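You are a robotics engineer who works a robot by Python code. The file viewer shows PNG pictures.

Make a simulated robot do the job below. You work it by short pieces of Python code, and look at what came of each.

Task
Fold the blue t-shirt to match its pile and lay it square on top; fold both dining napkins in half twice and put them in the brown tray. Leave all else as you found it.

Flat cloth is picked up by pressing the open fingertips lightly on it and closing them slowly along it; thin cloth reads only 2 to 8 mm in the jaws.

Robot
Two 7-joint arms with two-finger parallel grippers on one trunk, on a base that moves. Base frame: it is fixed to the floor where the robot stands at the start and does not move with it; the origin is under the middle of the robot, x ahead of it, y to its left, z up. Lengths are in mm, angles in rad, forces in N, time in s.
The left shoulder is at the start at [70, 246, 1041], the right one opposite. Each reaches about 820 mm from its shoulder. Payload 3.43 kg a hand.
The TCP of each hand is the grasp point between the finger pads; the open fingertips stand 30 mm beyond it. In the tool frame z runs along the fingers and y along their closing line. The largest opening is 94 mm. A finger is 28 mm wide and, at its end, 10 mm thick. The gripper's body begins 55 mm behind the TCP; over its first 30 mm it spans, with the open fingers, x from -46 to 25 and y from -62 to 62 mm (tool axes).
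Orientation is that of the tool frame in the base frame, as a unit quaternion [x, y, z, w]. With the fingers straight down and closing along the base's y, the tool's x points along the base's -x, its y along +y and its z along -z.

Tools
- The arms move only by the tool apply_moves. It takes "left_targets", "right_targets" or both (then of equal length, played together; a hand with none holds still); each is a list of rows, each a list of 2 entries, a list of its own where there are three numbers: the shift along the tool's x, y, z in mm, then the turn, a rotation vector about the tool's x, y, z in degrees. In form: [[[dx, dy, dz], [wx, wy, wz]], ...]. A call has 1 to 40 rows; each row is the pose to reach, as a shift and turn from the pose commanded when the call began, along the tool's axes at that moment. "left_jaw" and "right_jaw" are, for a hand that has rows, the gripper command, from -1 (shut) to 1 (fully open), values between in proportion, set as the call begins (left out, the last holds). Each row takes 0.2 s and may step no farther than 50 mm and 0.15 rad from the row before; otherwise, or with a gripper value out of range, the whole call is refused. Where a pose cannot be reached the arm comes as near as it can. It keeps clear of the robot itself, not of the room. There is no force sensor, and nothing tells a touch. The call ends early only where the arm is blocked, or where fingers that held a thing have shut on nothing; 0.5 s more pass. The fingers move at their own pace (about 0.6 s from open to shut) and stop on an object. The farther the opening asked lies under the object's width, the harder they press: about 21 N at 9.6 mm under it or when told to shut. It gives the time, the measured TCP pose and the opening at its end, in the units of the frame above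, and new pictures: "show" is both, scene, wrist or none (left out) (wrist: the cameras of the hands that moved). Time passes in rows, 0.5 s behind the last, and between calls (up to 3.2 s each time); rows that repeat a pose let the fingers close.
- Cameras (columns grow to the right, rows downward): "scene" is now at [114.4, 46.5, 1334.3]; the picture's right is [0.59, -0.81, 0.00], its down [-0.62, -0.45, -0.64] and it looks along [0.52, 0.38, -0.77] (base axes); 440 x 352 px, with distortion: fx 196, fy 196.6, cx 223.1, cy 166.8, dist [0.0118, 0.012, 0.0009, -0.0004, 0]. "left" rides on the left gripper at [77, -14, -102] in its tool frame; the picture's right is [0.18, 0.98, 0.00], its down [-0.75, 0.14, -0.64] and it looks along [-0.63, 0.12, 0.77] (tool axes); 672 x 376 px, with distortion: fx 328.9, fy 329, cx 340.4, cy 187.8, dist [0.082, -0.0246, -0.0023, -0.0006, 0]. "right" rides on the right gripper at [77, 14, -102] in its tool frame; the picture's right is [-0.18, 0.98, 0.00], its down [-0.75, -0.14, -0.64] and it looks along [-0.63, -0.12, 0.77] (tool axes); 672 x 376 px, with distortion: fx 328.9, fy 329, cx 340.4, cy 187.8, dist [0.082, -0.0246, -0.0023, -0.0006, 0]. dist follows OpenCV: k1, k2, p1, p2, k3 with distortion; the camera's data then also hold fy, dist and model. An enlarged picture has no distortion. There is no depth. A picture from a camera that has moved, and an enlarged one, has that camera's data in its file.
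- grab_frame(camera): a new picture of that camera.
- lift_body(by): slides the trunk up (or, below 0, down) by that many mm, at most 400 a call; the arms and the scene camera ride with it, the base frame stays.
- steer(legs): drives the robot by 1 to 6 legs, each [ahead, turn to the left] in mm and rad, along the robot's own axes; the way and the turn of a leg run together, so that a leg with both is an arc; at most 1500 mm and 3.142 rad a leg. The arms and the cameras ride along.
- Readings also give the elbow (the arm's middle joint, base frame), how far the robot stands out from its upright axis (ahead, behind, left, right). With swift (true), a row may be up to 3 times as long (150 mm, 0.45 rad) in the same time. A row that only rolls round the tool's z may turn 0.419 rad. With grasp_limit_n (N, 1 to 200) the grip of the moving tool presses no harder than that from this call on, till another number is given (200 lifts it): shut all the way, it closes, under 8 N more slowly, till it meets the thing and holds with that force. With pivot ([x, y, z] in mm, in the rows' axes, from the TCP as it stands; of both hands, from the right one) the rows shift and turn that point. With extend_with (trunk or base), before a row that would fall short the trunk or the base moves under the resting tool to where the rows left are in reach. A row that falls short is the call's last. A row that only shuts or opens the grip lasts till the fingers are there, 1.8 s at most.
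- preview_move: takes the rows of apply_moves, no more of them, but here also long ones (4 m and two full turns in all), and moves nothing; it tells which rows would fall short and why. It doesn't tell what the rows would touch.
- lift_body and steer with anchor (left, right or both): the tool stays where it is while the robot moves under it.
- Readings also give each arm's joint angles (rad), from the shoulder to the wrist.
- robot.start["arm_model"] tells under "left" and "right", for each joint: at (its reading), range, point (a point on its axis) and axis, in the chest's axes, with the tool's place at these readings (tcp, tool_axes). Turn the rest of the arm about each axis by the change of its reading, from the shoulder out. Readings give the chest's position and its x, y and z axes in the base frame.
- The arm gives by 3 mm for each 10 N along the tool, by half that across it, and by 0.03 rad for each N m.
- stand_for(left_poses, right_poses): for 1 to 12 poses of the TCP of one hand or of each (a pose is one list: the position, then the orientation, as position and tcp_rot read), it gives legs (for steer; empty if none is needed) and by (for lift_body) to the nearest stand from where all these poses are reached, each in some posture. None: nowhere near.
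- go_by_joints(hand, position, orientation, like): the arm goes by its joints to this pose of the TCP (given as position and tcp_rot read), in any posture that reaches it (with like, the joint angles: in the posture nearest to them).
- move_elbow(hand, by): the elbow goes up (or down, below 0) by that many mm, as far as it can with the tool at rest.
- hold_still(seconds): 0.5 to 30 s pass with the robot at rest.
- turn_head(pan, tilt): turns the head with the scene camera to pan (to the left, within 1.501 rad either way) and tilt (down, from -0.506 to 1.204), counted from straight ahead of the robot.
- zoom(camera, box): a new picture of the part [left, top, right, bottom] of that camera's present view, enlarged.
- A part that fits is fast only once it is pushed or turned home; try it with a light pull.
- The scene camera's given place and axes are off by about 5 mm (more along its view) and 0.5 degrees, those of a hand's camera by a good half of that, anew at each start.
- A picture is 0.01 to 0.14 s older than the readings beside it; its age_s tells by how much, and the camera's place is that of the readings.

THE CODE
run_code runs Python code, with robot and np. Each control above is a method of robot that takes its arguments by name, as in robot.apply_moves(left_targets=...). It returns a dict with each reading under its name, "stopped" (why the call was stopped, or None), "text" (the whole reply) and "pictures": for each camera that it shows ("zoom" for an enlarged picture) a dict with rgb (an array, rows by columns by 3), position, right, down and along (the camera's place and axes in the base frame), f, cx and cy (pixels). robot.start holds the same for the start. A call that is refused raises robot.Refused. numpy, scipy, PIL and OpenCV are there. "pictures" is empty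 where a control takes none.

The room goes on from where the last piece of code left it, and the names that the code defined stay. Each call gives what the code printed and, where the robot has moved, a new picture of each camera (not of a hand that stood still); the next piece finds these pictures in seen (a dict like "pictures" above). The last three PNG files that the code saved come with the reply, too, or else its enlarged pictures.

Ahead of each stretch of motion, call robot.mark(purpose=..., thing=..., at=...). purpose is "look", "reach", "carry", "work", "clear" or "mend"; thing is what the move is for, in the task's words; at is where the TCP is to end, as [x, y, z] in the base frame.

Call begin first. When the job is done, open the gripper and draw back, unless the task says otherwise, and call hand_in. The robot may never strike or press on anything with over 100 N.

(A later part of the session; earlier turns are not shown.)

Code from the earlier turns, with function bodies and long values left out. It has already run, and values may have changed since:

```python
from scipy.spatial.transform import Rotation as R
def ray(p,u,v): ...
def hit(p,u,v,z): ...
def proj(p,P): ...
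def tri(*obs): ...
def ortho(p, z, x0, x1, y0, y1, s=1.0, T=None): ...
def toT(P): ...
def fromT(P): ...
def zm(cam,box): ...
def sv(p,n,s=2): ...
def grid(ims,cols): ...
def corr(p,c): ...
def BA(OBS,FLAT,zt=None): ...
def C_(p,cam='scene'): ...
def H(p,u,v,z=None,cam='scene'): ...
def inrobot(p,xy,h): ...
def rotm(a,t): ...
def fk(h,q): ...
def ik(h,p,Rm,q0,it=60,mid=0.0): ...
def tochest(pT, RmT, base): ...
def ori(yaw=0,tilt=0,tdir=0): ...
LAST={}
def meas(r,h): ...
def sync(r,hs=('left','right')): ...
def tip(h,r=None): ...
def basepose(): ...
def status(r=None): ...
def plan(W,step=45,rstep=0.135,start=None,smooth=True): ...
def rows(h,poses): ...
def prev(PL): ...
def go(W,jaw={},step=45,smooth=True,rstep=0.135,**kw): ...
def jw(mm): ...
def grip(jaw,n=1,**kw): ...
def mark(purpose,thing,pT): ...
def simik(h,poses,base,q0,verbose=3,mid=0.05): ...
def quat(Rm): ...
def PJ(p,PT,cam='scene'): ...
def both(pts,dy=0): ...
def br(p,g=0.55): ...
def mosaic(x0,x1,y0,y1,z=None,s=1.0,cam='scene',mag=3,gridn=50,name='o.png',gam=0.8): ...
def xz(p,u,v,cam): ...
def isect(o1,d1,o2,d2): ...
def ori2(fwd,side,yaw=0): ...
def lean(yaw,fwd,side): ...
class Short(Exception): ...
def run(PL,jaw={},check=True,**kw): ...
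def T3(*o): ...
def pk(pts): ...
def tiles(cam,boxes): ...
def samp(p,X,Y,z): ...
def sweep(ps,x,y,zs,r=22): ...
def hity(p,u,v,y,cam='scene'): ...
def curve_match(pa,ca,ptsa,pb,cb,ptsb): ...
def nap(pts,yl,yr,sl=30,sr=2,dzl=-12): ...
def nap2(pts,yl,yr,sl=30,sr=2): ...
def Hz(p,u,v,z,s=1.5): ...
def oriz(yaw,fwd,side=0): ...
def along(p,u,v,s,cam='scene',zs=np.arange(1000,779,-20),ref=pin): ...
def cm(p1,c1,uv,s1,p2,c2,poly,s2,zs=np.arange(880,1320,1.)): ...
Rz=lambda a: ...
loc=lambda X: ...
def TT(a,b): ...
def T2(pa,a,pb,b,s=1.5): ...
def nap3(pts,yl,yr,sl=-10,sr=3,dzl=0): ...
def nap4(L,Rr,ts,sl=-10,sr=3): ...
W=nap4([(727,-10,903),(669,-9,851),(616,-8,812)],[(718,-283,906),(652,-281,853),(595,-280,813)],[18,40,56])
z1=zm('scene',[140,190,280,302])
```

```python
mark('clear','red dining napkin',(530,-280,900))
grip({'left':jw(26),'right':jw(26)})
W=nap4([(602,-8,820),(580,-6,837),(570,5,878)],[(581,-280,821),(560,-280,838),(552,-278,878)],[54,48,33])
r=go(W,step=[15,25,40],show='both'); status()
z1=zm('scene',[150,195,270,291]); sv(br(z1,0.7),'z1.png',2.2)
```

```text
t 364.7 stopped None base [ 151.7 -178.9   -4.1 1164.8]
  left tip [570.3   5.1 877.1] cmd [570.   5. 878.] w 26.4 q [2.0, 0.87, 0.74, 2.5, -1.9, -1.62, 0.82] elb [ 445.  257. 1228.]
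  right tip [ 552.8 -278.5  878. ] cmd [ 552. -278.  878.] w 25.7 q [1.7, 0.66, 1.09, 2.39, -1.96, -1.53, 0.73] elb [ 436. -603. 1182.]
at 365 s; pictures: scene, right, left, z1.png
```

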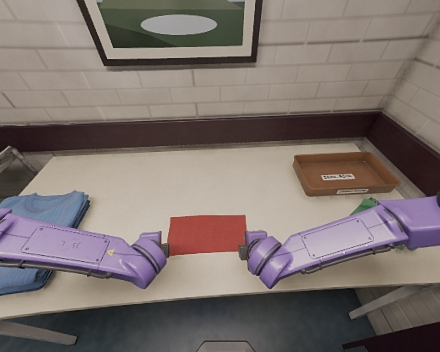

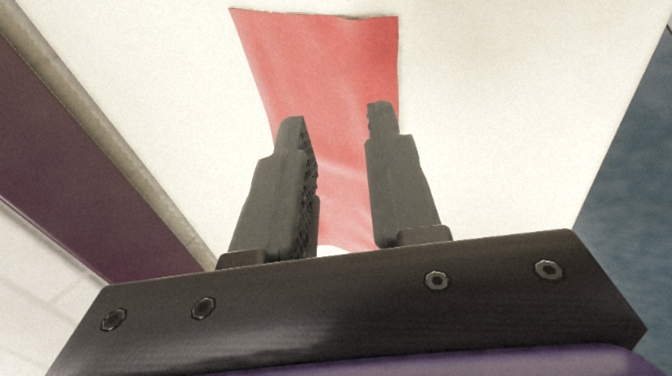

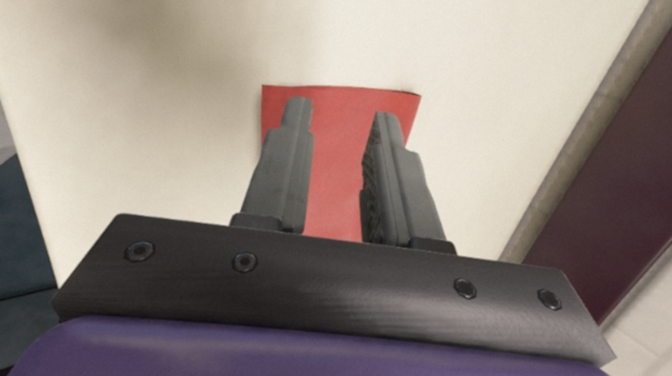

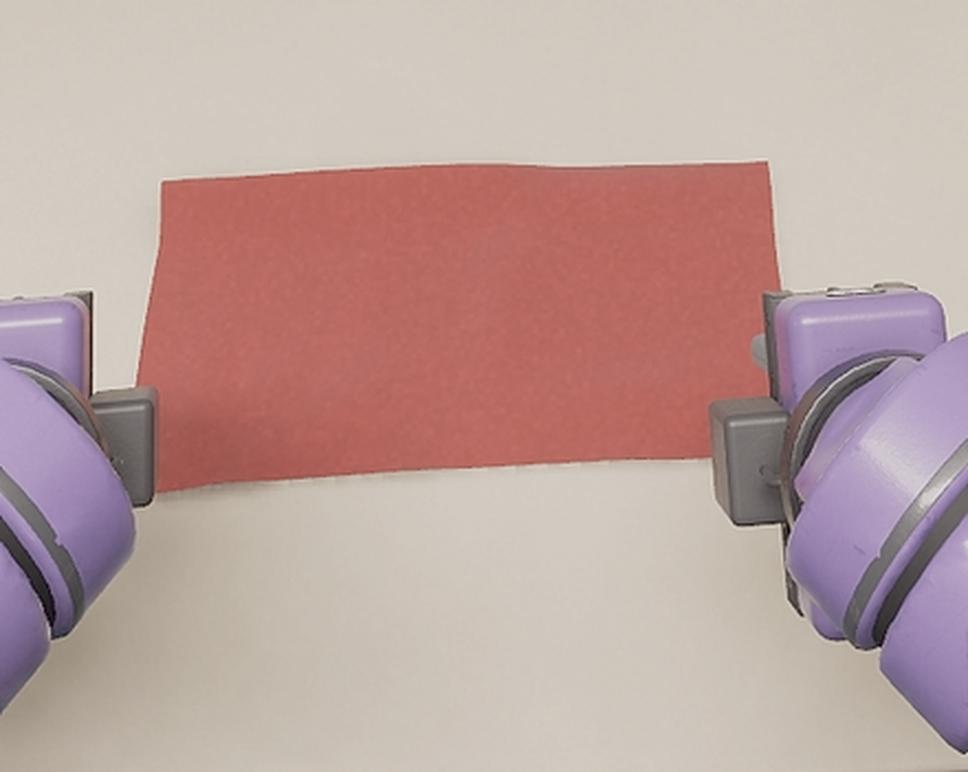

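```python
for uv in [(162,182),(767,161),(465,164),(465,467),(160,492),(708,458),(137,385),(780,288)]: print(uv,Hz(z1,*uv,784,2.2))
for uv in [(262,85),(420,95)]: print('L',np.round(H(seen['left'],*uv,784,'left')))
for uv in [(229,8),(398,16)]: print('R',np.round(H(seen['right'],*uv,784,'right')))
zl=zm('left',[240,60,440,150]); sv(br(zl,0.7),'zl.png',1.4)
zr=zm('right',[215,0,425,110]); sv(br(zr,1.0),'zr.png',1.4)
```

```text
(162, 182) [725.  -2. 784.]
(767, 161) [ 715. -301.  784.]
(465, 164) [ 724. -151.  784.]
(465, 467) [ 574. -149.  784.]
(160, 492) [573. -19. 784.]
(708, 458) [ 570. -253.  784.]
(137, 385) [621.  -3. 784.]
(780, 288) [ 647. -297.  784.]
L [573.  -1. 784.]
L [729.  -7. 784.]
R [ 713. -301.  784.]
R [ 568. -296.  784.]
at 365 s; pictures: zl.png, zr.png
```

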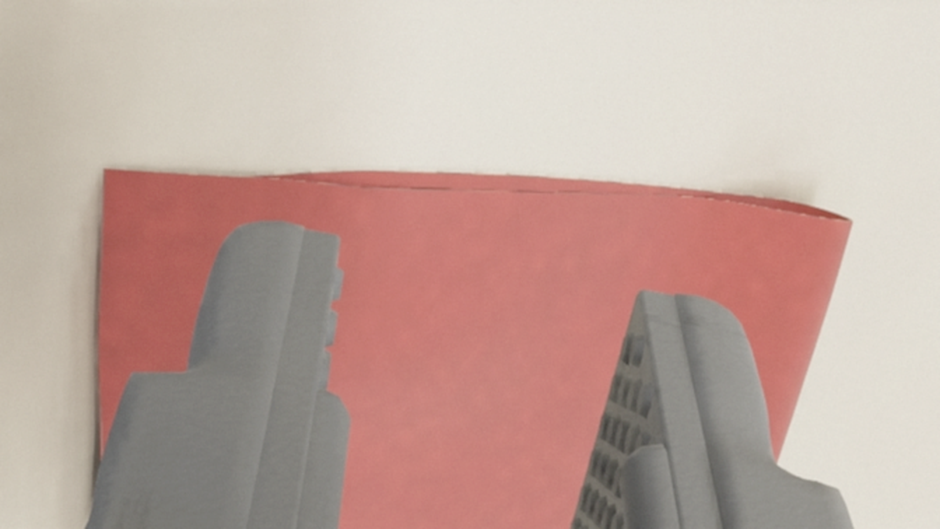

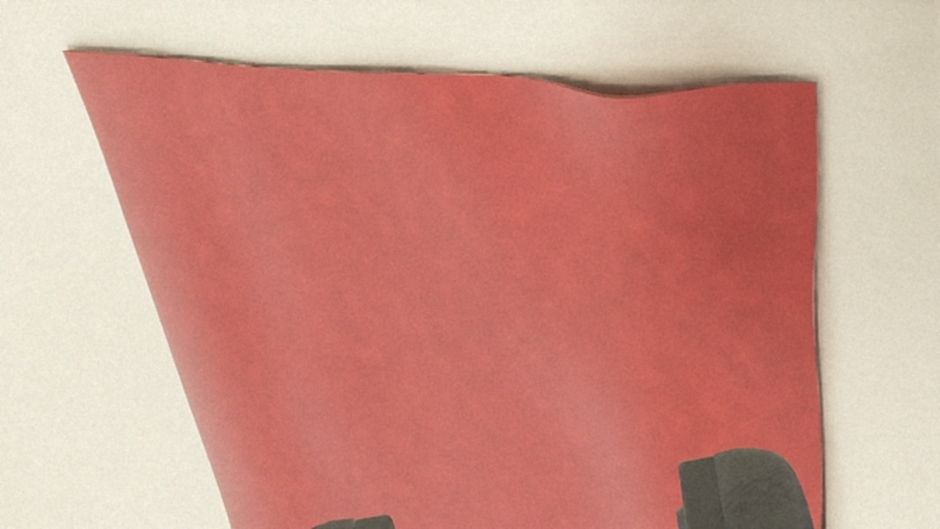

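```python
W={'right':[((600,-215,885),ori(45,22,0)),((648,-152,845),oriz(-1.3,12)),((652,-150.3,812),oriz(-1.3,12))],
   'left':[((600,40,935),lean(-90,18,-25)),((630,70,995),ori(-90,62,-90)),((640,80,1020),ori(-90,85,-90))]}
mark('reach','red dining napkin',(646,-150,841))
r=go(W,jaw={'right':jw(92),'left':jw(40)},show='both')
status()
p=r['pictures']['right']
```

```text
t 368.5 stopped None base [ 151.5 -178.3   -4.1 1164.7]
  left tip [ 640.8   80.5 1019.2] cmd [ 640.   80. 1020.] w 40.3 q [2.0, 1.37, 0.71, 1.57, 0.59, -1.61, -1.52] elb [ 338.  335. 1177.]
  right tip [ 652.1 -150.3  810.8] cmd [ 652.  -150.3  812. ] w 92.4 q [1.49, 0.08, 1.26, 1.44, -1.42, -1.43, 1.8] elb [ 493. -446. 1133.]
at 368 s; pictures: scene, right, left
```

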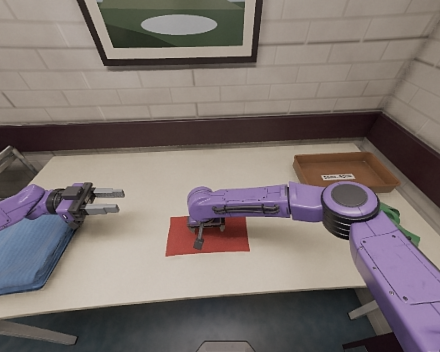

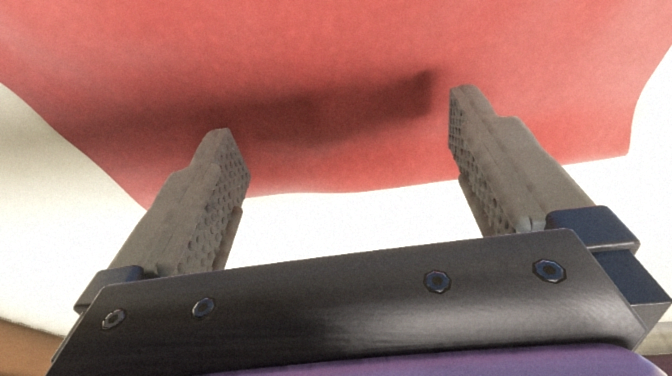

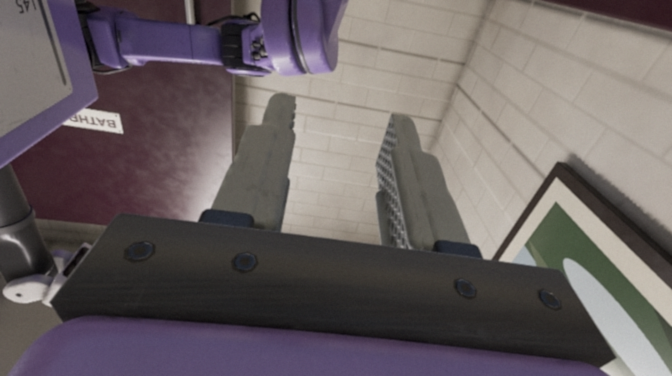

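```python
for uv in [(0,83),(671,63),(630,154),(75,140)]: print(uv,np.round(H(p,*uv,z=784,cam='right')))
mark('reach','red dining napkin',(646,-150,812))
r=go({'right':[((652,-150.3,797),None),((652,-150.3,782.9),None)]},step=[16,7])
status()
mark('work','red dining napkin',(646,-150,812))
r=grip({'right':-1},grasp_limit_n=7.5,show='both')
status()
```

```text
(0, 83) [ 612. -297.  784.]
(671, 63) [670.   1. 784.]
(630, 154) [734.  11. 784.]
(75, 140) [ 648. -294.  784.]
t 369.5 stopped None base [ 151.1 -178.7   -4.1 1164.6]
  left tip [ 640.5   80.3 1019.3] cmd [ 640.   80. 1020.] w 40.3 q [2.0, 1.37, 0.71, 1.57, 0.58, -1.61, -1.52] elb [ 338.  335. 1177.]
  right tip [ 652.8 -150.   784.2] cmd [ 652.  -150.3  782.9] w 92.4 q [1.44, 0.07, 1.25, 1.39, -1.48, -1.39, 1.78] elb [ 490. -442. 1116.]
t 375.1 stopped None base [ 151.1 -178.5   -4.1 1165.4]
  left tip [ 640.4   80.4 1019.3] cmd [ 640.   80. 1020.] w 40.3 q [2.0, 1.37, 0.71, 1.57, 0.58, -1.61, -1.52] elb [ 338.  335. 1177.]
  right tip [ 652.8 -150.   784.2] cmd [ 652.  -150.3  782.9] w 18.9 q [1.42, 0.07, 1.26, 1.39, -1.49, -1.4, 1.78] elb [ 490. -442. 1114.]
at 375 s; pictures: scene, right
```

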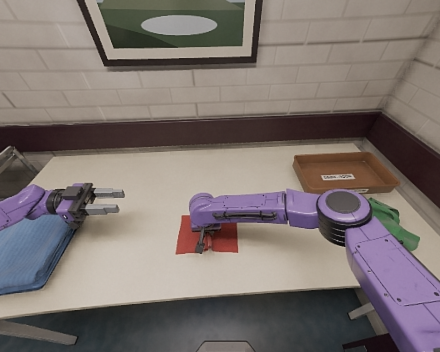

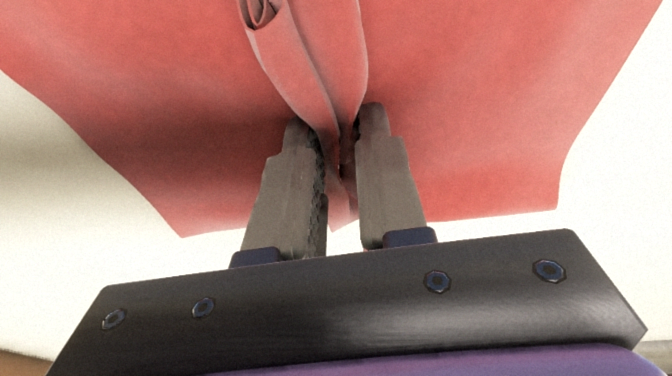

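```python
zr=zm('right',[200,0,440,240]); sv(br(zr,1.0),'zr.png',1.6)
z1=zm('scene',[170,205,246,266]); sv(br(z1,0.7),'z1.png',2.2)
```

```text
at 376 s; pictures: zr.png, z1.png
```

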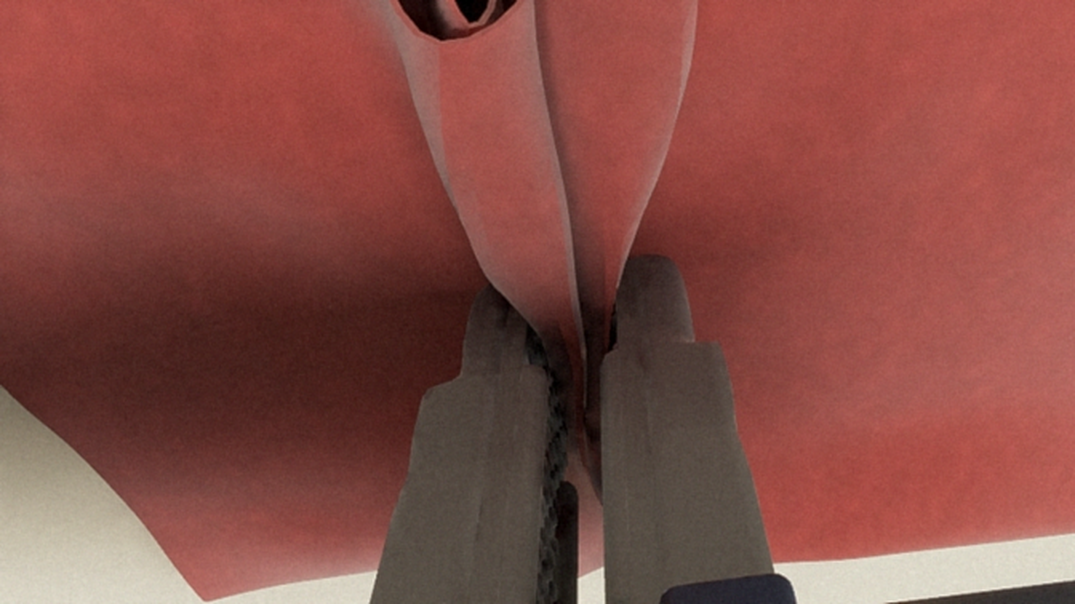

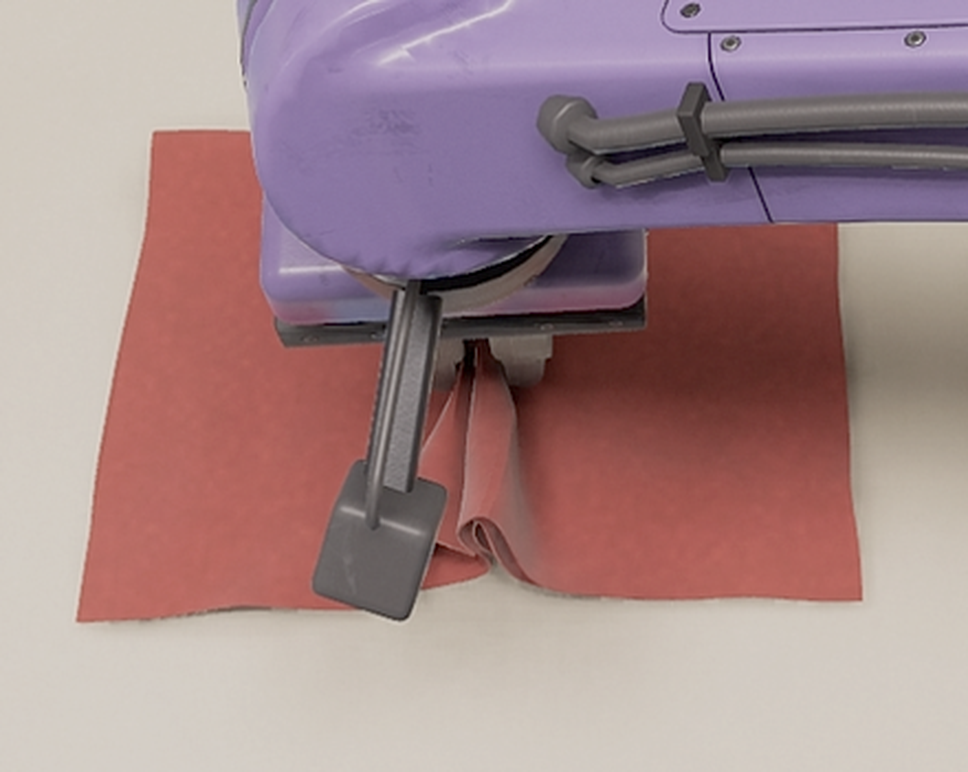

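```python
r=robot.hold_still(seconds=0.5); print(r['right_width'])
mark('work','red dining napkin',(646,-150,865))
r=go({'right':[((652,-150.3,835),None)]},step=15,show='none'); status()
zr=zm('right',[200,0,440,240]); sv(br(zr,1.0),'zr.png',1.6)
z1=zm('scene',[170,200,246,261]); sv(br(z1,0.7),'z1.png',2.2)
pl=robot.grab_frame(camera='left')['pictures']['left']
```

```text
5.0
t 377.4 stopped None base [ 151.3 -178.5   -4.1 1164.4]
  left tip [ 640.7   80.4 1019.4] cmd [ 640.   80. 1020.] w 40.3 q [2.0, 1.37, 0.71, 1.57, 0.58, -1.61, -1.52] elb [ 338.  335. 1177.]
  right tip [ 652.6 -150.2  834.1] cmd [ 652.  -150.3  835. ] w 5.0 q [1.52, 0.1, 1.3, 1.47, -1.38, -1.47, 1.82] elb [ 493. -452. 1143.]
at 377 s; pictures: scene, right, zr.png, z1.png
```

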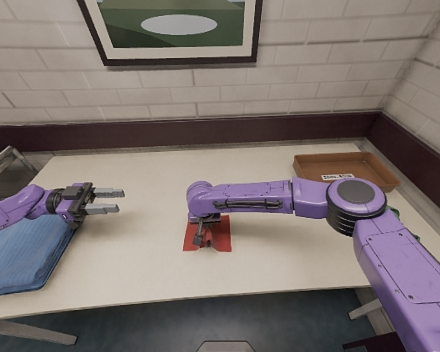

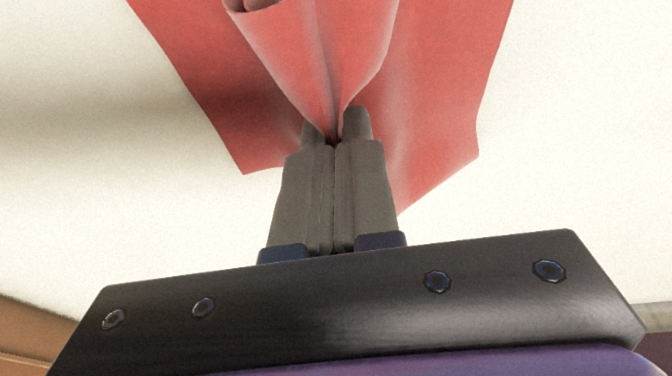

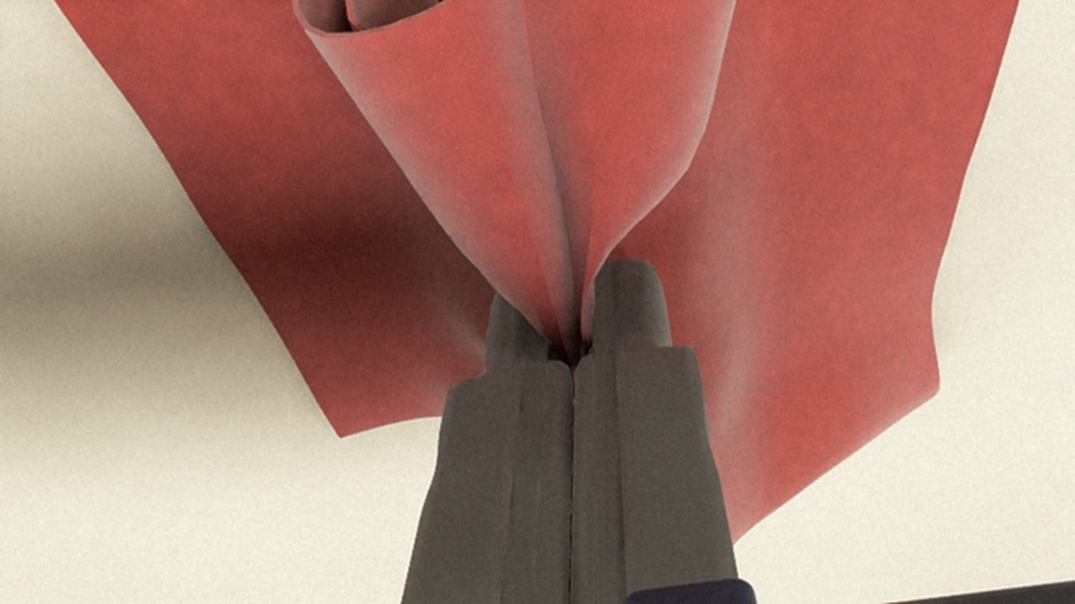

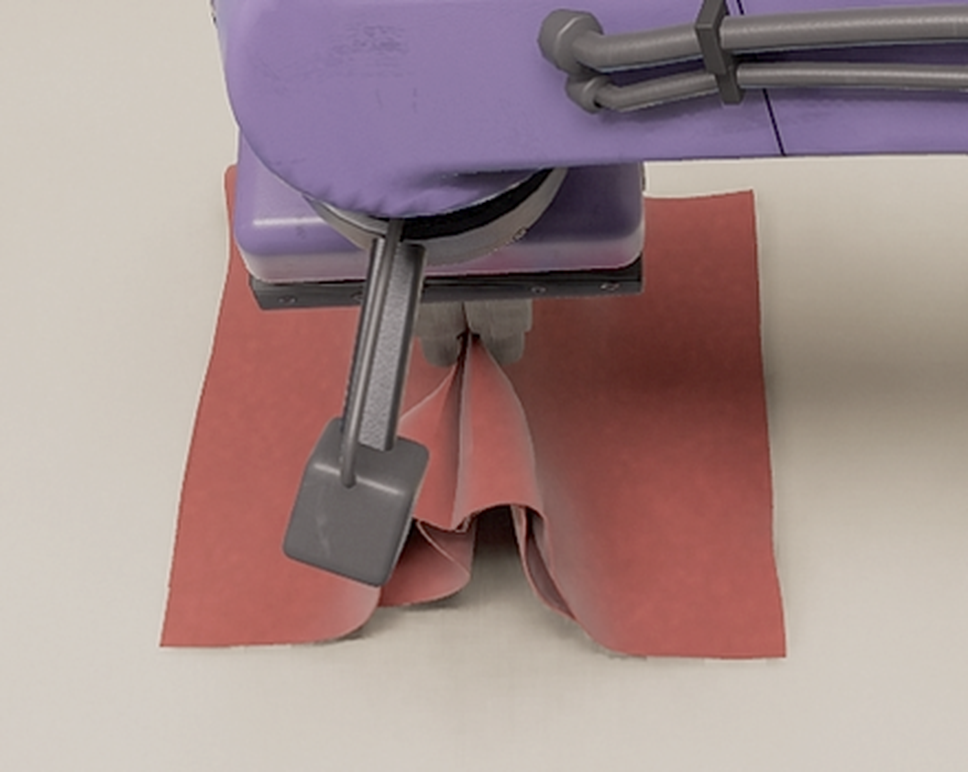

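```python
mark('work','red dining napkin',(646,-150,905))
r=go({'right':[((652,-150.3,875),None)]},step=14,show='none'); status()
zr=zm('right',[200,0,440,240]); sv(br(zr,1.0),'zr.png',1.4)
z1=zm('scene',[170,197,246,258]); sv(br(z1,0.6),'z1.png',2.2)
```

```text
t 378.6 stopped None base [ 151.6 -178.2   -4.1 1164. ]
  left tip [ 641.    80.6 1019.1] cmd [ 640.   80. 1020.] w 40.3 q [2.01, 1.37, 0.71, 1.57, 0.58, -1.61, -1.52] elb [ 338.  335. 1176.]
  right tip [ 652.5 -150.3  874.2] cmd [ 652.  -150.3  875. ] w 5.0 q [1.6, 0.12, 1.34, 1.51, -1.29, -1.54, 1.84] elb [ 493. -457. 1165.]
at 379 s; pictures: scene, right, zr.png, z1.png
```

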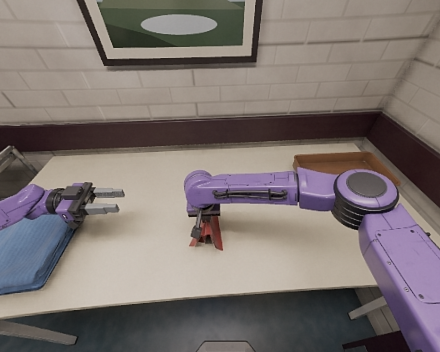

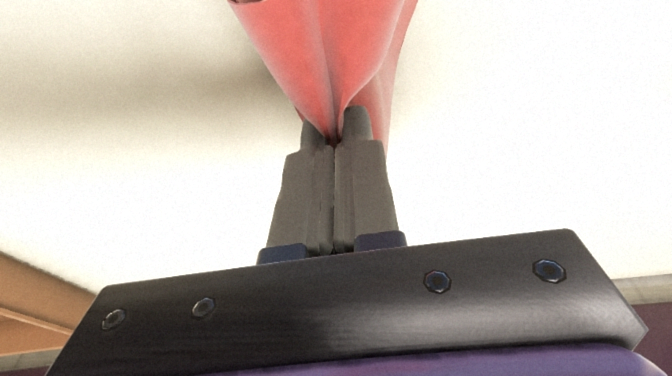

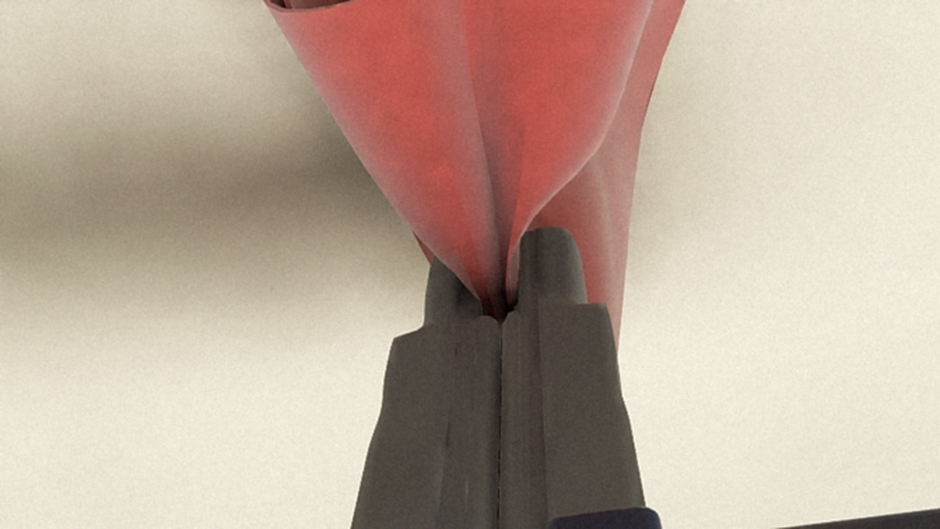

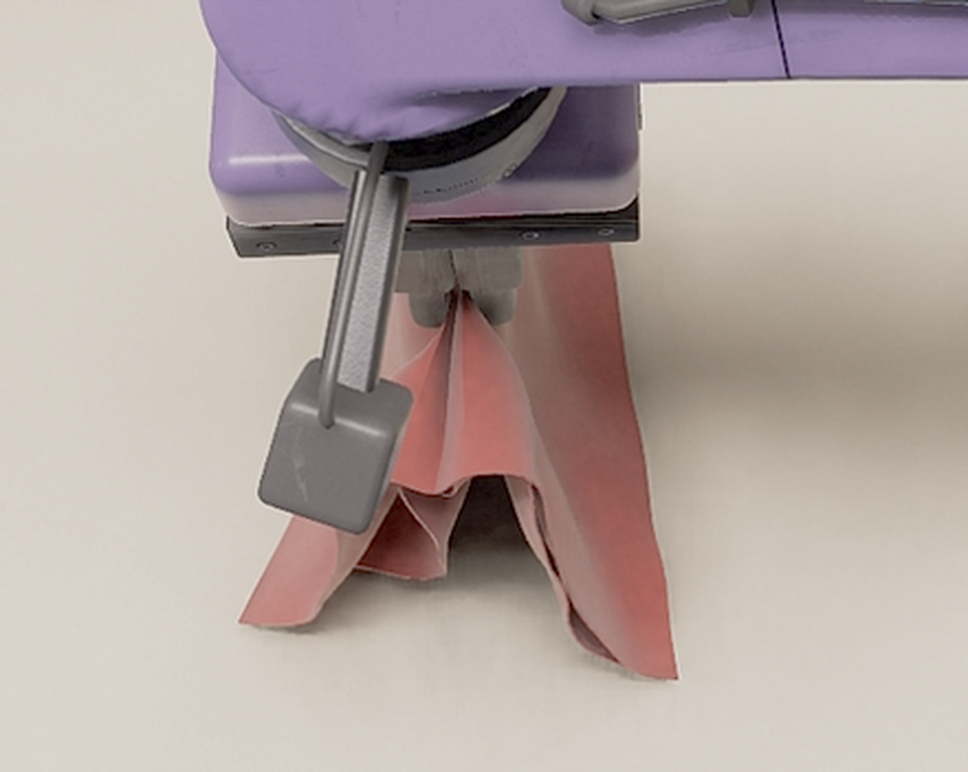

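```python
mark('carry','red dining napkin',(654,-300,1005))
r=go({'right':[((652,-152,915),None),((655,-200,960),None),((660,-300,975),None)]},step=[14,22,28],show='none'); status()
zr=zm('right',[200,0,440,240]); sv(br(zr,1.0),'zr.png',1.4)
q=np.ravel(PJ(robot.grab_frame(camera='scene')['pictures']['scene'],np.array(tip('right'))))
z1=zm('scene',[q[0]-40,q[1]-16,q[0]+40,q[1]+48]); sv(br(z1,0.6),'z1.png',2.2)
zl=zm('left',[200,0,480,160]); sv(br(zl,0.7),'zl.png',1.4)
```

```text
t 381.6 stopped None base [ 151.7 -178.5   -4.1 1164.8]
  left tip [ 640.9   80.3 1019.2] cmd [ 640.   80. 1020.] w 40.3 q [2.0, 1.37, 0.71, 1.57, 0.58, -1.61, -1.52] elb [ 338.  335. 1177.]
  right tip [ 661.1 -299.7  974.5] cmd [ 660. -300.  975.] w 5.0 q [1.76, 0.61, 1.43, 1.82, -1.11, -1.7, 1.69] elb [ 444. -588. 1209.]
at 382 s; pictures: scene, right, zr.png, z1.png, zl.png
```

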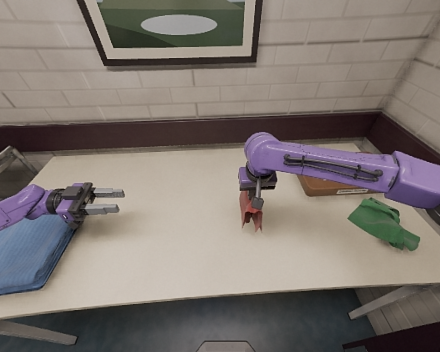

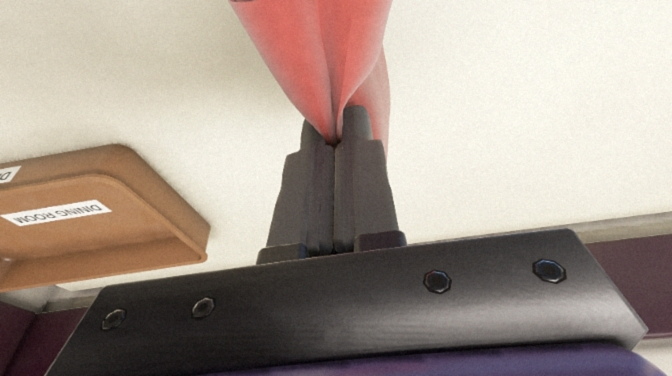

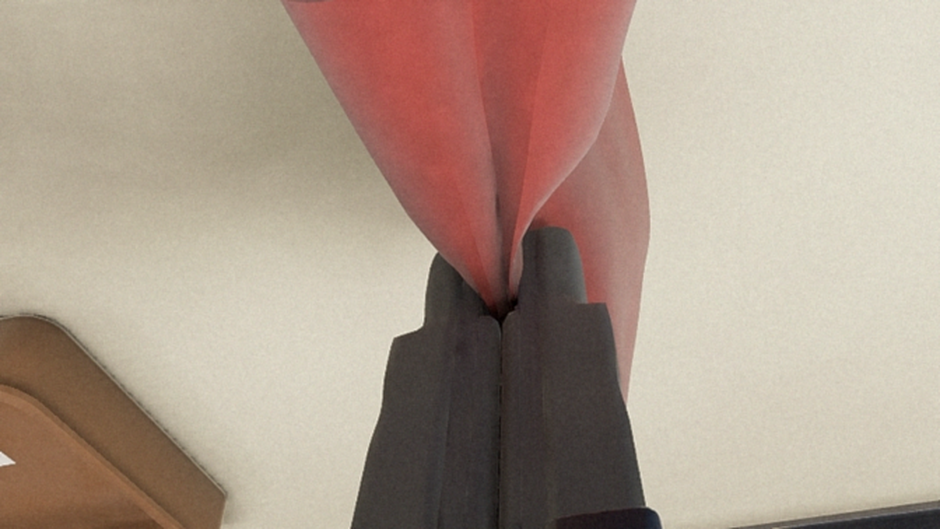

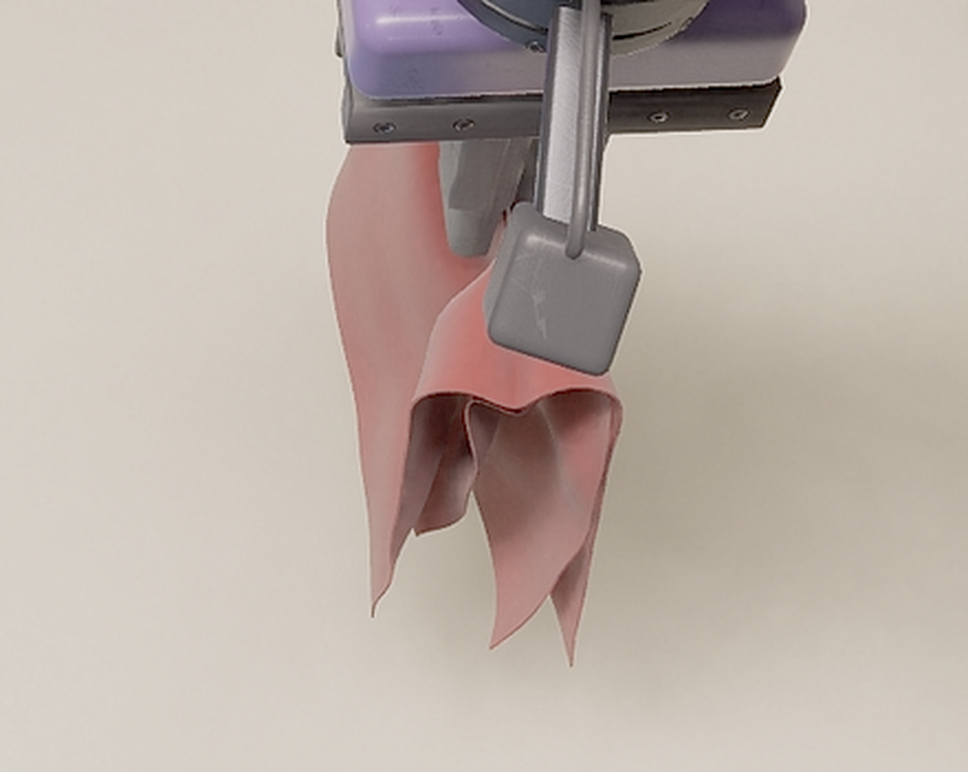

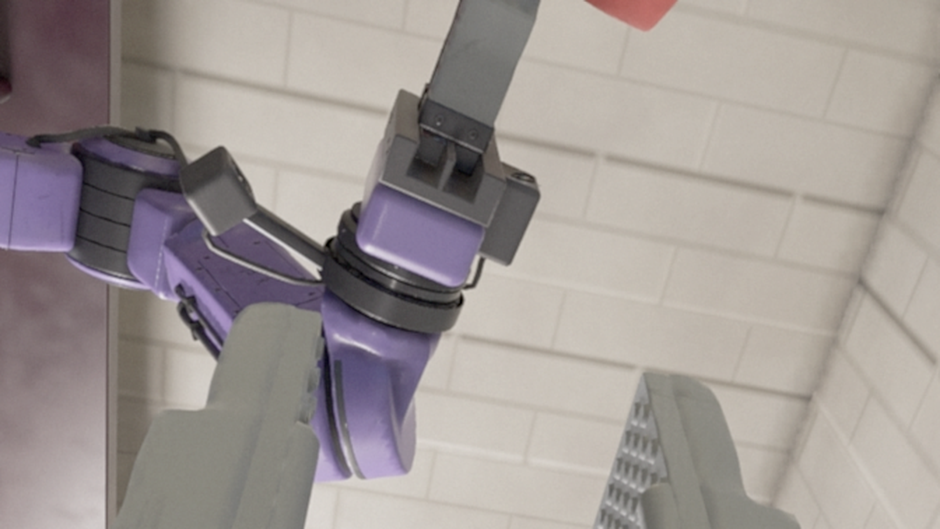

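```python
pin=np.array(tip('right'))
for nm,uv in [('oL',(373,615)),('iL',(417,535)),('iR',(492,650)),('oR',(572,665)),('crest',(520,410))]:
    out=[]
    for z in (960,940,920,900,880,870,860,850,840):
        X=H(z1,uv[0]/2.2,uv[1]/2.2,z); out.append((np.round(X).astype(int).tolist(),round(np.linalg.norm(X-pin))))
    print(nm,out)
print(LAST['stands out'],LAST['trunk travel left (down, up)'])
def tipsT(P): return P
path=[((893,-900,940),oriz(0,12,-25)),((893,-900,912),oriz(0,12,-25)),((893,-870,888),oriz(0,12,-28)),((893,-840,845),oriz(0,12,-36)),((893,-818,808),oriz(0,12,-45))]
for X,Y,hd in [(340,-186,0),(350,-192,-4)]:
    sh=np.array([X,Y,1165.])+Rz(hd)@np.array([70,-246,0])
    print([round(np.linalg.norm(np.array(p_)-220*Rm[:,2]-sh)) for p_,Rm in path])
```

```text
oL [([556, -254, 960], 116), ([567, -257, 940], 109), ([577, -259, 920], 108), ([588, -262, 900], 111), ([599, -265, 880], 119), ([604, -266, 870], 124), ([609, -268, 860], 130), ([615, -269, 850], 136), ([620, -270, 840], 144)]
iL [([576, -267, 960], 92), ([587, -271, 940], 87), ([599, -274, 920], 87), ([610, -277, 900], 93), ([621, -280, 880], 104), ([627, -282, 870], 111), ([633, -284, 860], 119), ([639, -285, 850], 127), ([644, -287, 840], 136)]
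iR [([545, -280, 960], 118), ([556, -284, 940], 112), ([566, -287, 920], 110), ([576, -291, 900], 113), ([586, -295, 880], 121), ([591, -297, 870], 126), ([597, -299, 860], 131), ([602, -301, 850], 138), ([607, -303, 840], 145)]
oR [([540, -297, 960], 122), ([550, -302, 940], 116), ([561, -306, 920], 115), ([571, -311, 900], 118), ([581, -315, 880], 125), ([586, -318, 870], 130), ([591, -320, 860], 136), ([596, -322, 850], 142), ([601, -324, 840], 149)]
crest [([608, -298, 960], 55), ([621, -303, 940], 53), ([634, -307, 920], 62), ([646, -312, 900], 77), ([659, -316, 880], 96), ([665, -318, 870], 106), ([672, -321, 860], 117), ([678, -323, 850], 128), ([684, -325, 840], 139)]
[540.0, 270.0, 590.0, 450.0] [-745.0, 95.0]
[578, 580, 559, 540, 537]
[577, 579, 559, 541, 538]
at 382 s; pictures: none, as the robot has not moved
```

```python
mark('carry','red dining napkin',(832,-272,1005))
r=robot.steer(legs=[[172,0.06]]); sync(r); status(); print(r['stopped'])
zt=zm('scene',[290,160,440,280]); sv(zt,'zt.png',1.5)
```

```text
t 384.2 stopped None base [ 324.9 -186.1   -0.8 1164.9]
  left tip [ 798.6  100.6 1020.4] cmd [ 798.6  100.6 1020.4] w 40.3 q [2.0, 1.37, 0.71, 1.57, 0.58, -1.61, -1.52] elb [ 485.  337. 1177.]
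  right tip [ 840.3 -278.   976.1] cmd [ 840.3 -278.   976.1] w 5.0 q [1.76, 0.61, 1.43, 1.82, -1.11, -1.7, 1.69] elb [ 643. -578. 1209.]
None
at 384 s; pictures: scene, right, left, zt.png
```

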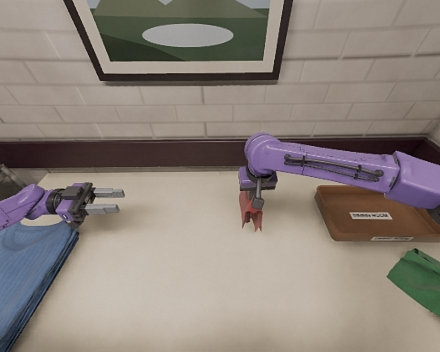

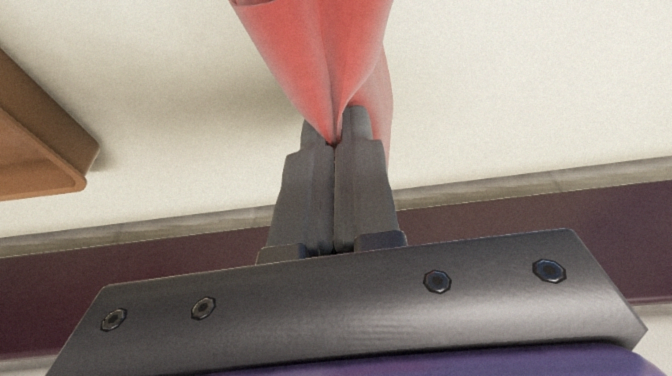

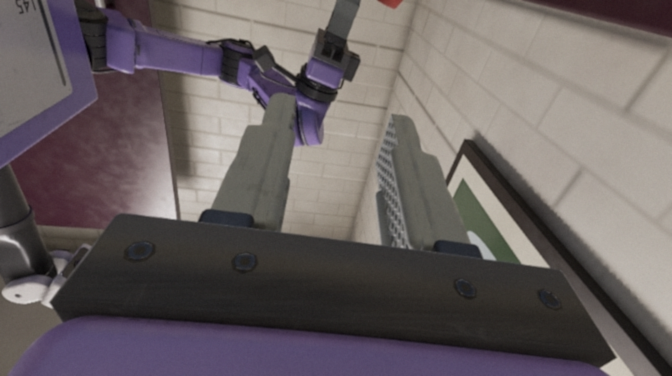

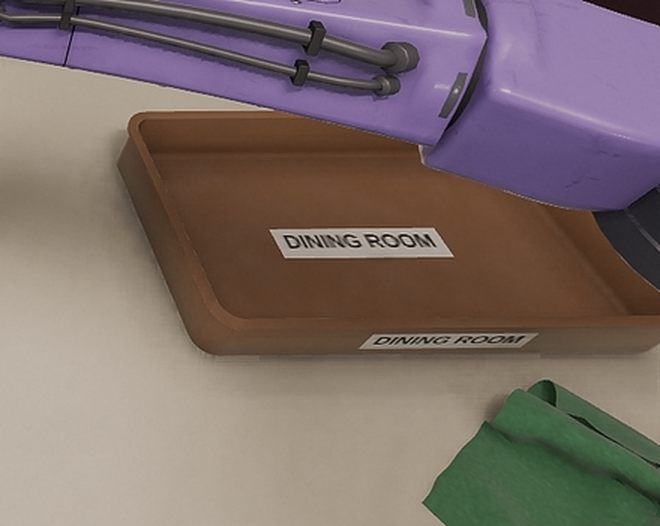

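```python
print('bottom',Hz(zt,215,354,780.5),Hz(zt,190,338,780.5),Hz(zt,117,165,780.5),Hz(zt,640,353,780.5))
for z in (825,830): print(z,Hz(zt,240,329,z),Hz(zt,203,305,z),Hz(zt,128,125,z),Hz(zt,145,112,z),Hz(zt,640,325,z))
print('floor',Hz(zt,160,160,784),Hz(zt,545,213,784),Hz(zt,628,314,784))
mark('look','brown tray',(834,-278,1005))
r=robot.turn_head(pan=-0.8,tilt=0.8); sv(r['pictures']['scene'],'s.png',2)
W={'right':[((880,-560,985),oriz(0,12,-8)),((897,-800,975),oriz(0,12,-20)),((898,-895,935),oriz(0,12,-25))]}
prev(plan(W,step=35))
W2={'right':[((898,-895,935),oriz(0,12,-25)),((898,-897,905),oriz(0,12,-25)),((898,-870,884),oriz(0,12,-28)),((898,-840,845),oriz(0,12,-36)),((898,-818,808),oriz(0,12,-45))]}
prev(plan(W2))
```

```text
bottom [ 787. -597.  780.] [ 801. -582.  780.] [ 981. -584.  780.] [ 782. -946.  780.]
825 [ 786. -599.  825.] [ 806. -578.  825.] [ 994. -585.  825.] [1010. -607.  825.] [ 784. -915.  825.]
830 [ 783. -596.  830.] [ 804. -575.  830.] [ 990. -582.  830.] [1006. -604.  830.] [ 782. -909.  830.]
floor [ 983. -626.  784.] [ 916. -960.  784.] [ 815. -959.  784.]
18 rows: every row is in reach
18 rows: every row is in reach
at 386 s; pictures: scene, s.png
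```

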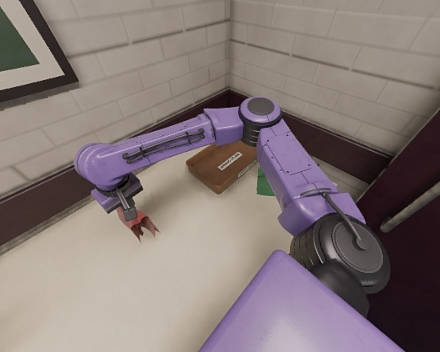

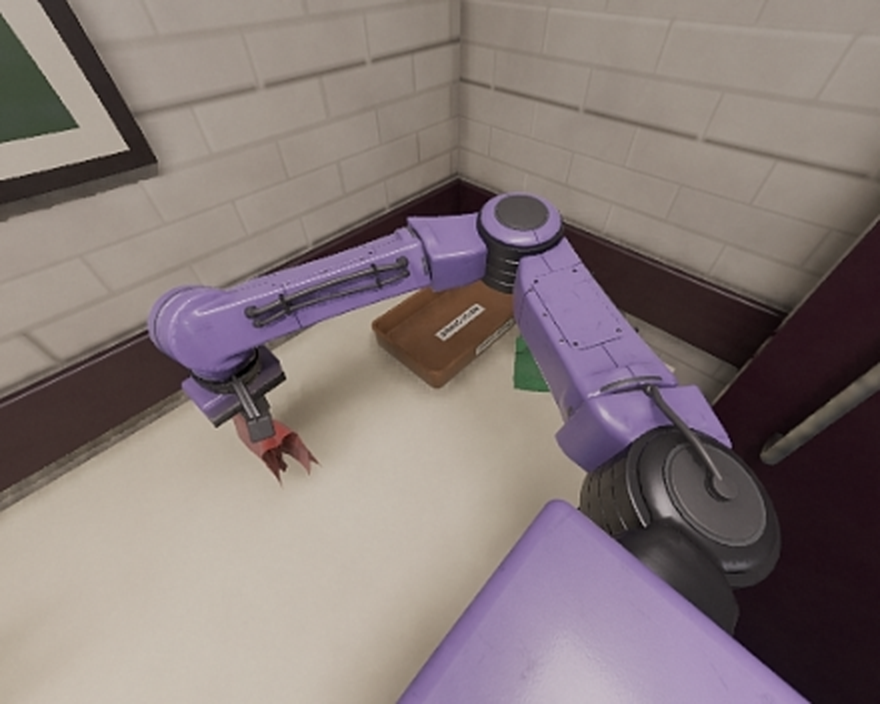

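```python
mark('carry','red dining napkin',(892,-883,962))
r=go(W,step=35,show='both'); status()
q=np.ravel(PJ(r['pictures']['scene'],np.array(tip('right'))))
z1=zm('scene',[q[0]-55,q[1]-30,q[0]+45,q[1]+50]); sv(br(z1,0.7),'z1.png',2.2)
```

```text
t 390.6 stopped None base [ 328.  -186.4   -0.8 1164.4]
  left tip [ 801.6   99.9 1019.2] cmd [ 798.6  100.6 1020.4] w 40.3 q [2.0, 1.37, 0.71, 1.57, 0.58, -1.61, -1.52] elb [ 485.  337. 1177.]
  right tip [ 900.3 -895.1  933.4] cmd [ 898. -895.  935.] w 5.0 q [1.6, 1.12, 1.39, 0.86, -1.45, -1.35, 0.15] elb [ 543. -684. 1163.]
at 391 s; pictures: scene, right, z1.png
```

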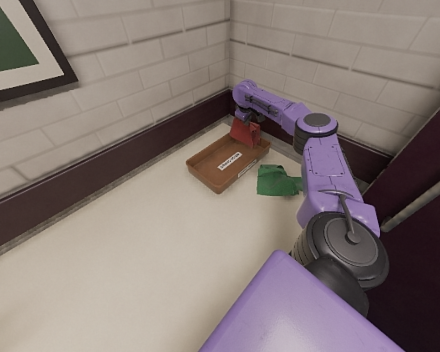

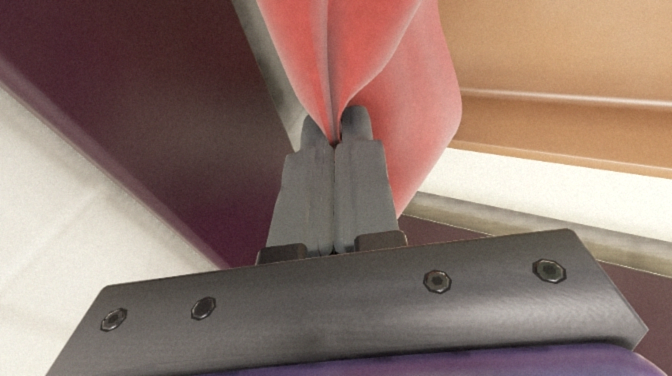

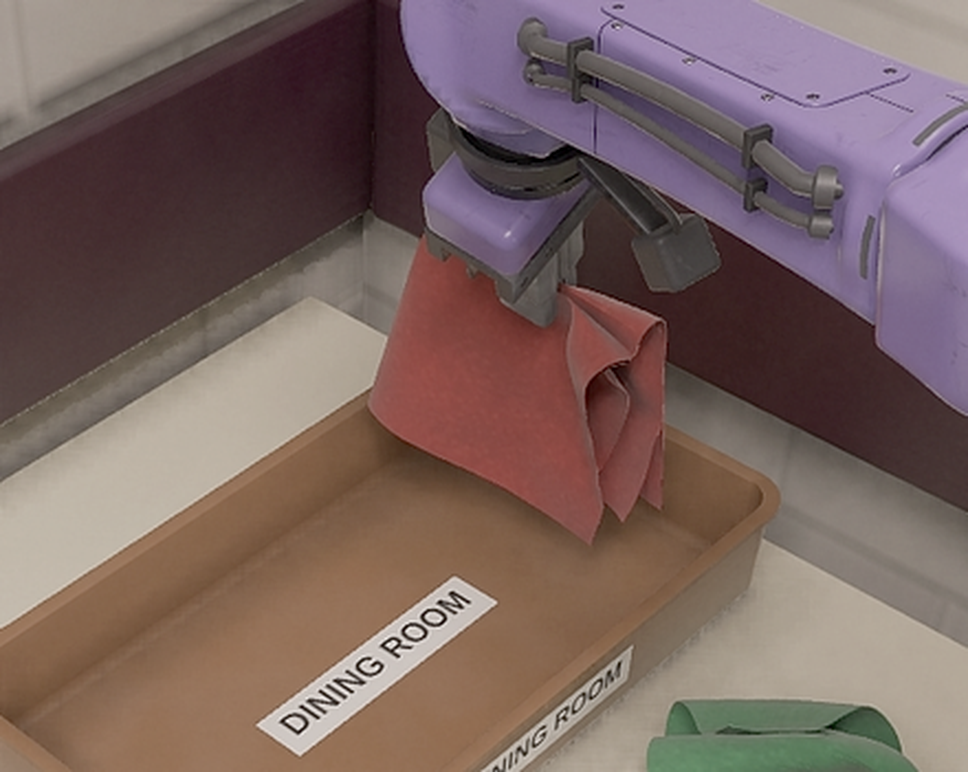

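```python
pin=np.array(tip('right'))
for nm,uv in [('oL',(590,546)),('farL',(372,412)),('iR',(623,522)),('oR',(662,510))]:
    out=[]
    for z in (850,840,830,820,810,800):
        X=H(z1,uv[0]/2.2,uv[1]/2.2,z); out.append((np.round(X).astype(int).tolist(),round(np.linalg.norm(X-pin))))
    print(nm,out)
print('rim',Hz(z1,778,495,828,2.2),Hz(z1,668,425,828,2.2),Hz(z1,365,392,828,2.2),'floor',Hz(z1,690,560,784,2.2),Hz(z1,400,460,784,2.2),'bottom',Hz(z1,748,590,780.5,2.2))
```

```text
oL [([820, -848, 850], 125), ([826, -857, 840], 125), ([833, -867, 830], 127), ([839, -877, 820], 130), ([845, -887, 810], 135), ([851, -897, 800], 142)]
farL [([970, -855, 850], 116), ([979, -865, 840], 126), ([987, -874, 830], 137), ([996, -884, 820], 149), ([1005, -894, 810], 162), ([1013, -904, 800], 175)]
iR [([819, -873, 850], 118), ([825, -883, 840], 120), ([832, -894, 830], 124), ([838, -904, 820], 130), ([844, -914, 810], 137), ([850, -924, 800], 145)]
oR [([810, -894, 850], 123), ([816, -904, 840], 126), ([823, -915, 830], 131), ([829, -925, 820], 138), ([835, -936, 810], 146), ([841, -947, 800], 155)]
rim [ 787. -968.  828.] [ 864. -977.  828.] [1004. -887.  828.] floor [ 815. -940.  784.] [ 986. -898.  784.] bottom [ 780. -945.  780.]
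at 391 s; pictures: none, as the robot has not moved
```

```python
W={'right':[((890,-920,910),oriz(0,12,-25)),((890,-912,888),oriz(0,12,-25)),((890,-875,868),oriz(0,12,-29)),((890,-835,838),oriz(0,12,-37)),((890,-800,810),oriz(0,12,-45))]}
mark('carry','red dining napkin',(884,-779,831))
r=go(W,step=16,show='both'); status()
z1=zm('scene',[185,110,285,190]); sv(br(z1,0.7),'z1.png',2.2)
```

```text
t 394.6 stopped None base [ 328.2 -186.3   -0.8 1166. ]
  left tip [ 801.9   99.9 1019.1] cmd [ 798.6  100.6 1020.4] w 40.3 q [2.0, 1.36, 0.71, 1.57, 0.58, -1.61, -1.52] elb [ 486.  337. 1178.]
  right tip [ 892.  -800.6  808.5] cmd [ 890. -800.  810.] w 4.7 q [1.4, 1.04, 1.19, 1.25, -2.0, -1.35, 0.92] elb [ 556. -672. 1127.]
at 395 s; pictures: scene, right, z1.png
```

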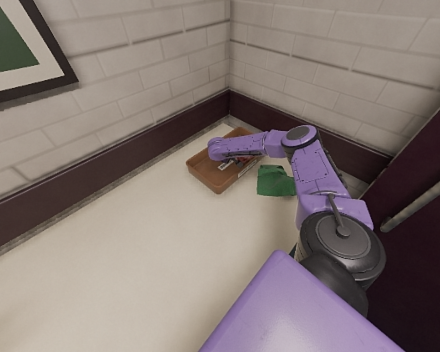

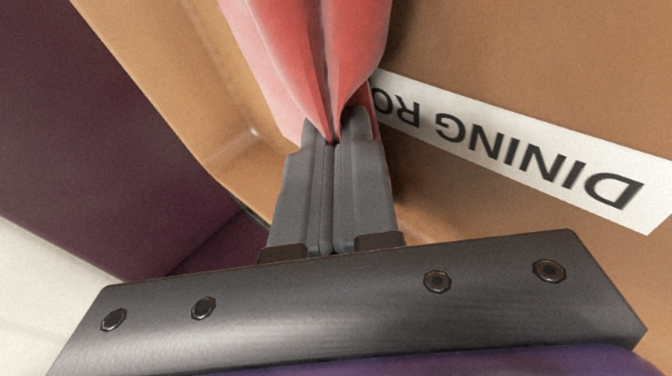

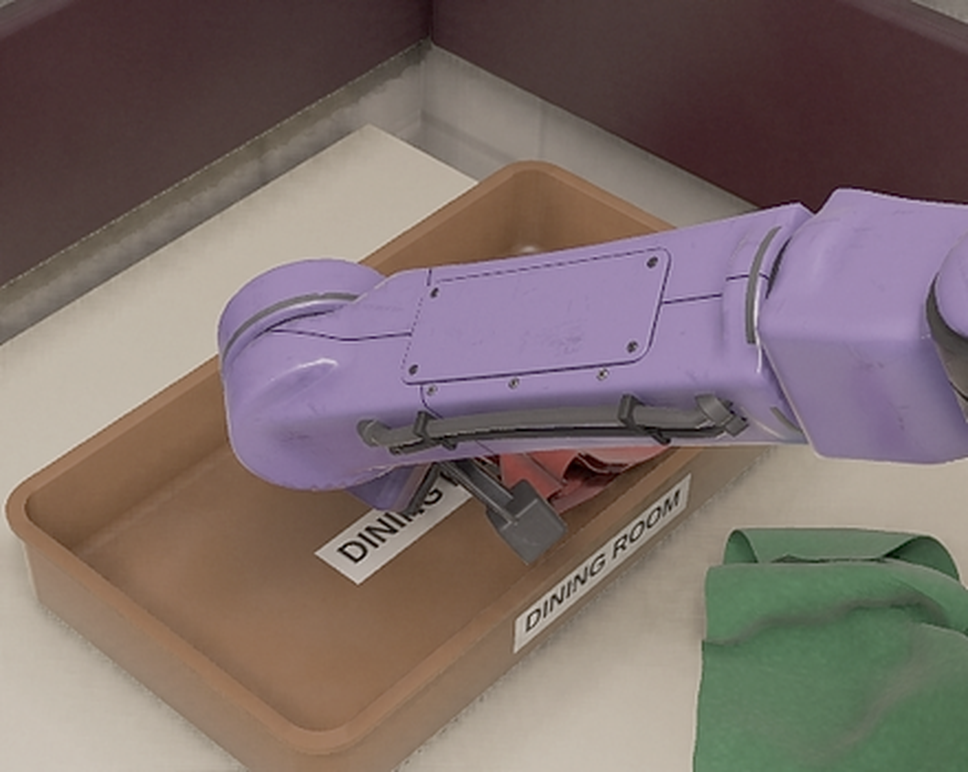

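```python
mark('clear','red dining napkin',(845,-690,975))
grip({'right':jw(32)},grasp_limit_n=21)
W={'right':[((888,-780,818),oriz(0,12,-45)),((884,-750,842),oriz(0,12,-42)),((870,-720,890),oriz(0,12,-30)),((850,-700,950),oriz(0,12,-15))]}
r=go(W,step=[12,20,35,35],show='both'); status()
z1=zm('scene',[185,110,285,190]); sv(br(z1,0.7),'z1.png',2.2)
```

```text
t 397.5 stopped None base [ 328.1 -186.4   -0.8 1165.6]
  left tip [ 801.7   99.8 1019.2] cmd [ 798.6  100.6 1020.4] w 40.3 q [2.0, 1.37, 0.71, 1.57, 0.58, -1.61, -1.52] elb [ 486.  338. 1178.]
  right tip [ 852.2 -700.5  949.3] cmd [ 850. -700.  950.] w 31.6 q [1.72, 1.37, 1.38, 1.68, -1.35, -1.67, 0.8] elb [ 478. -713. 1173.]
at 397 s; pictures: scene, right, z1.png
```

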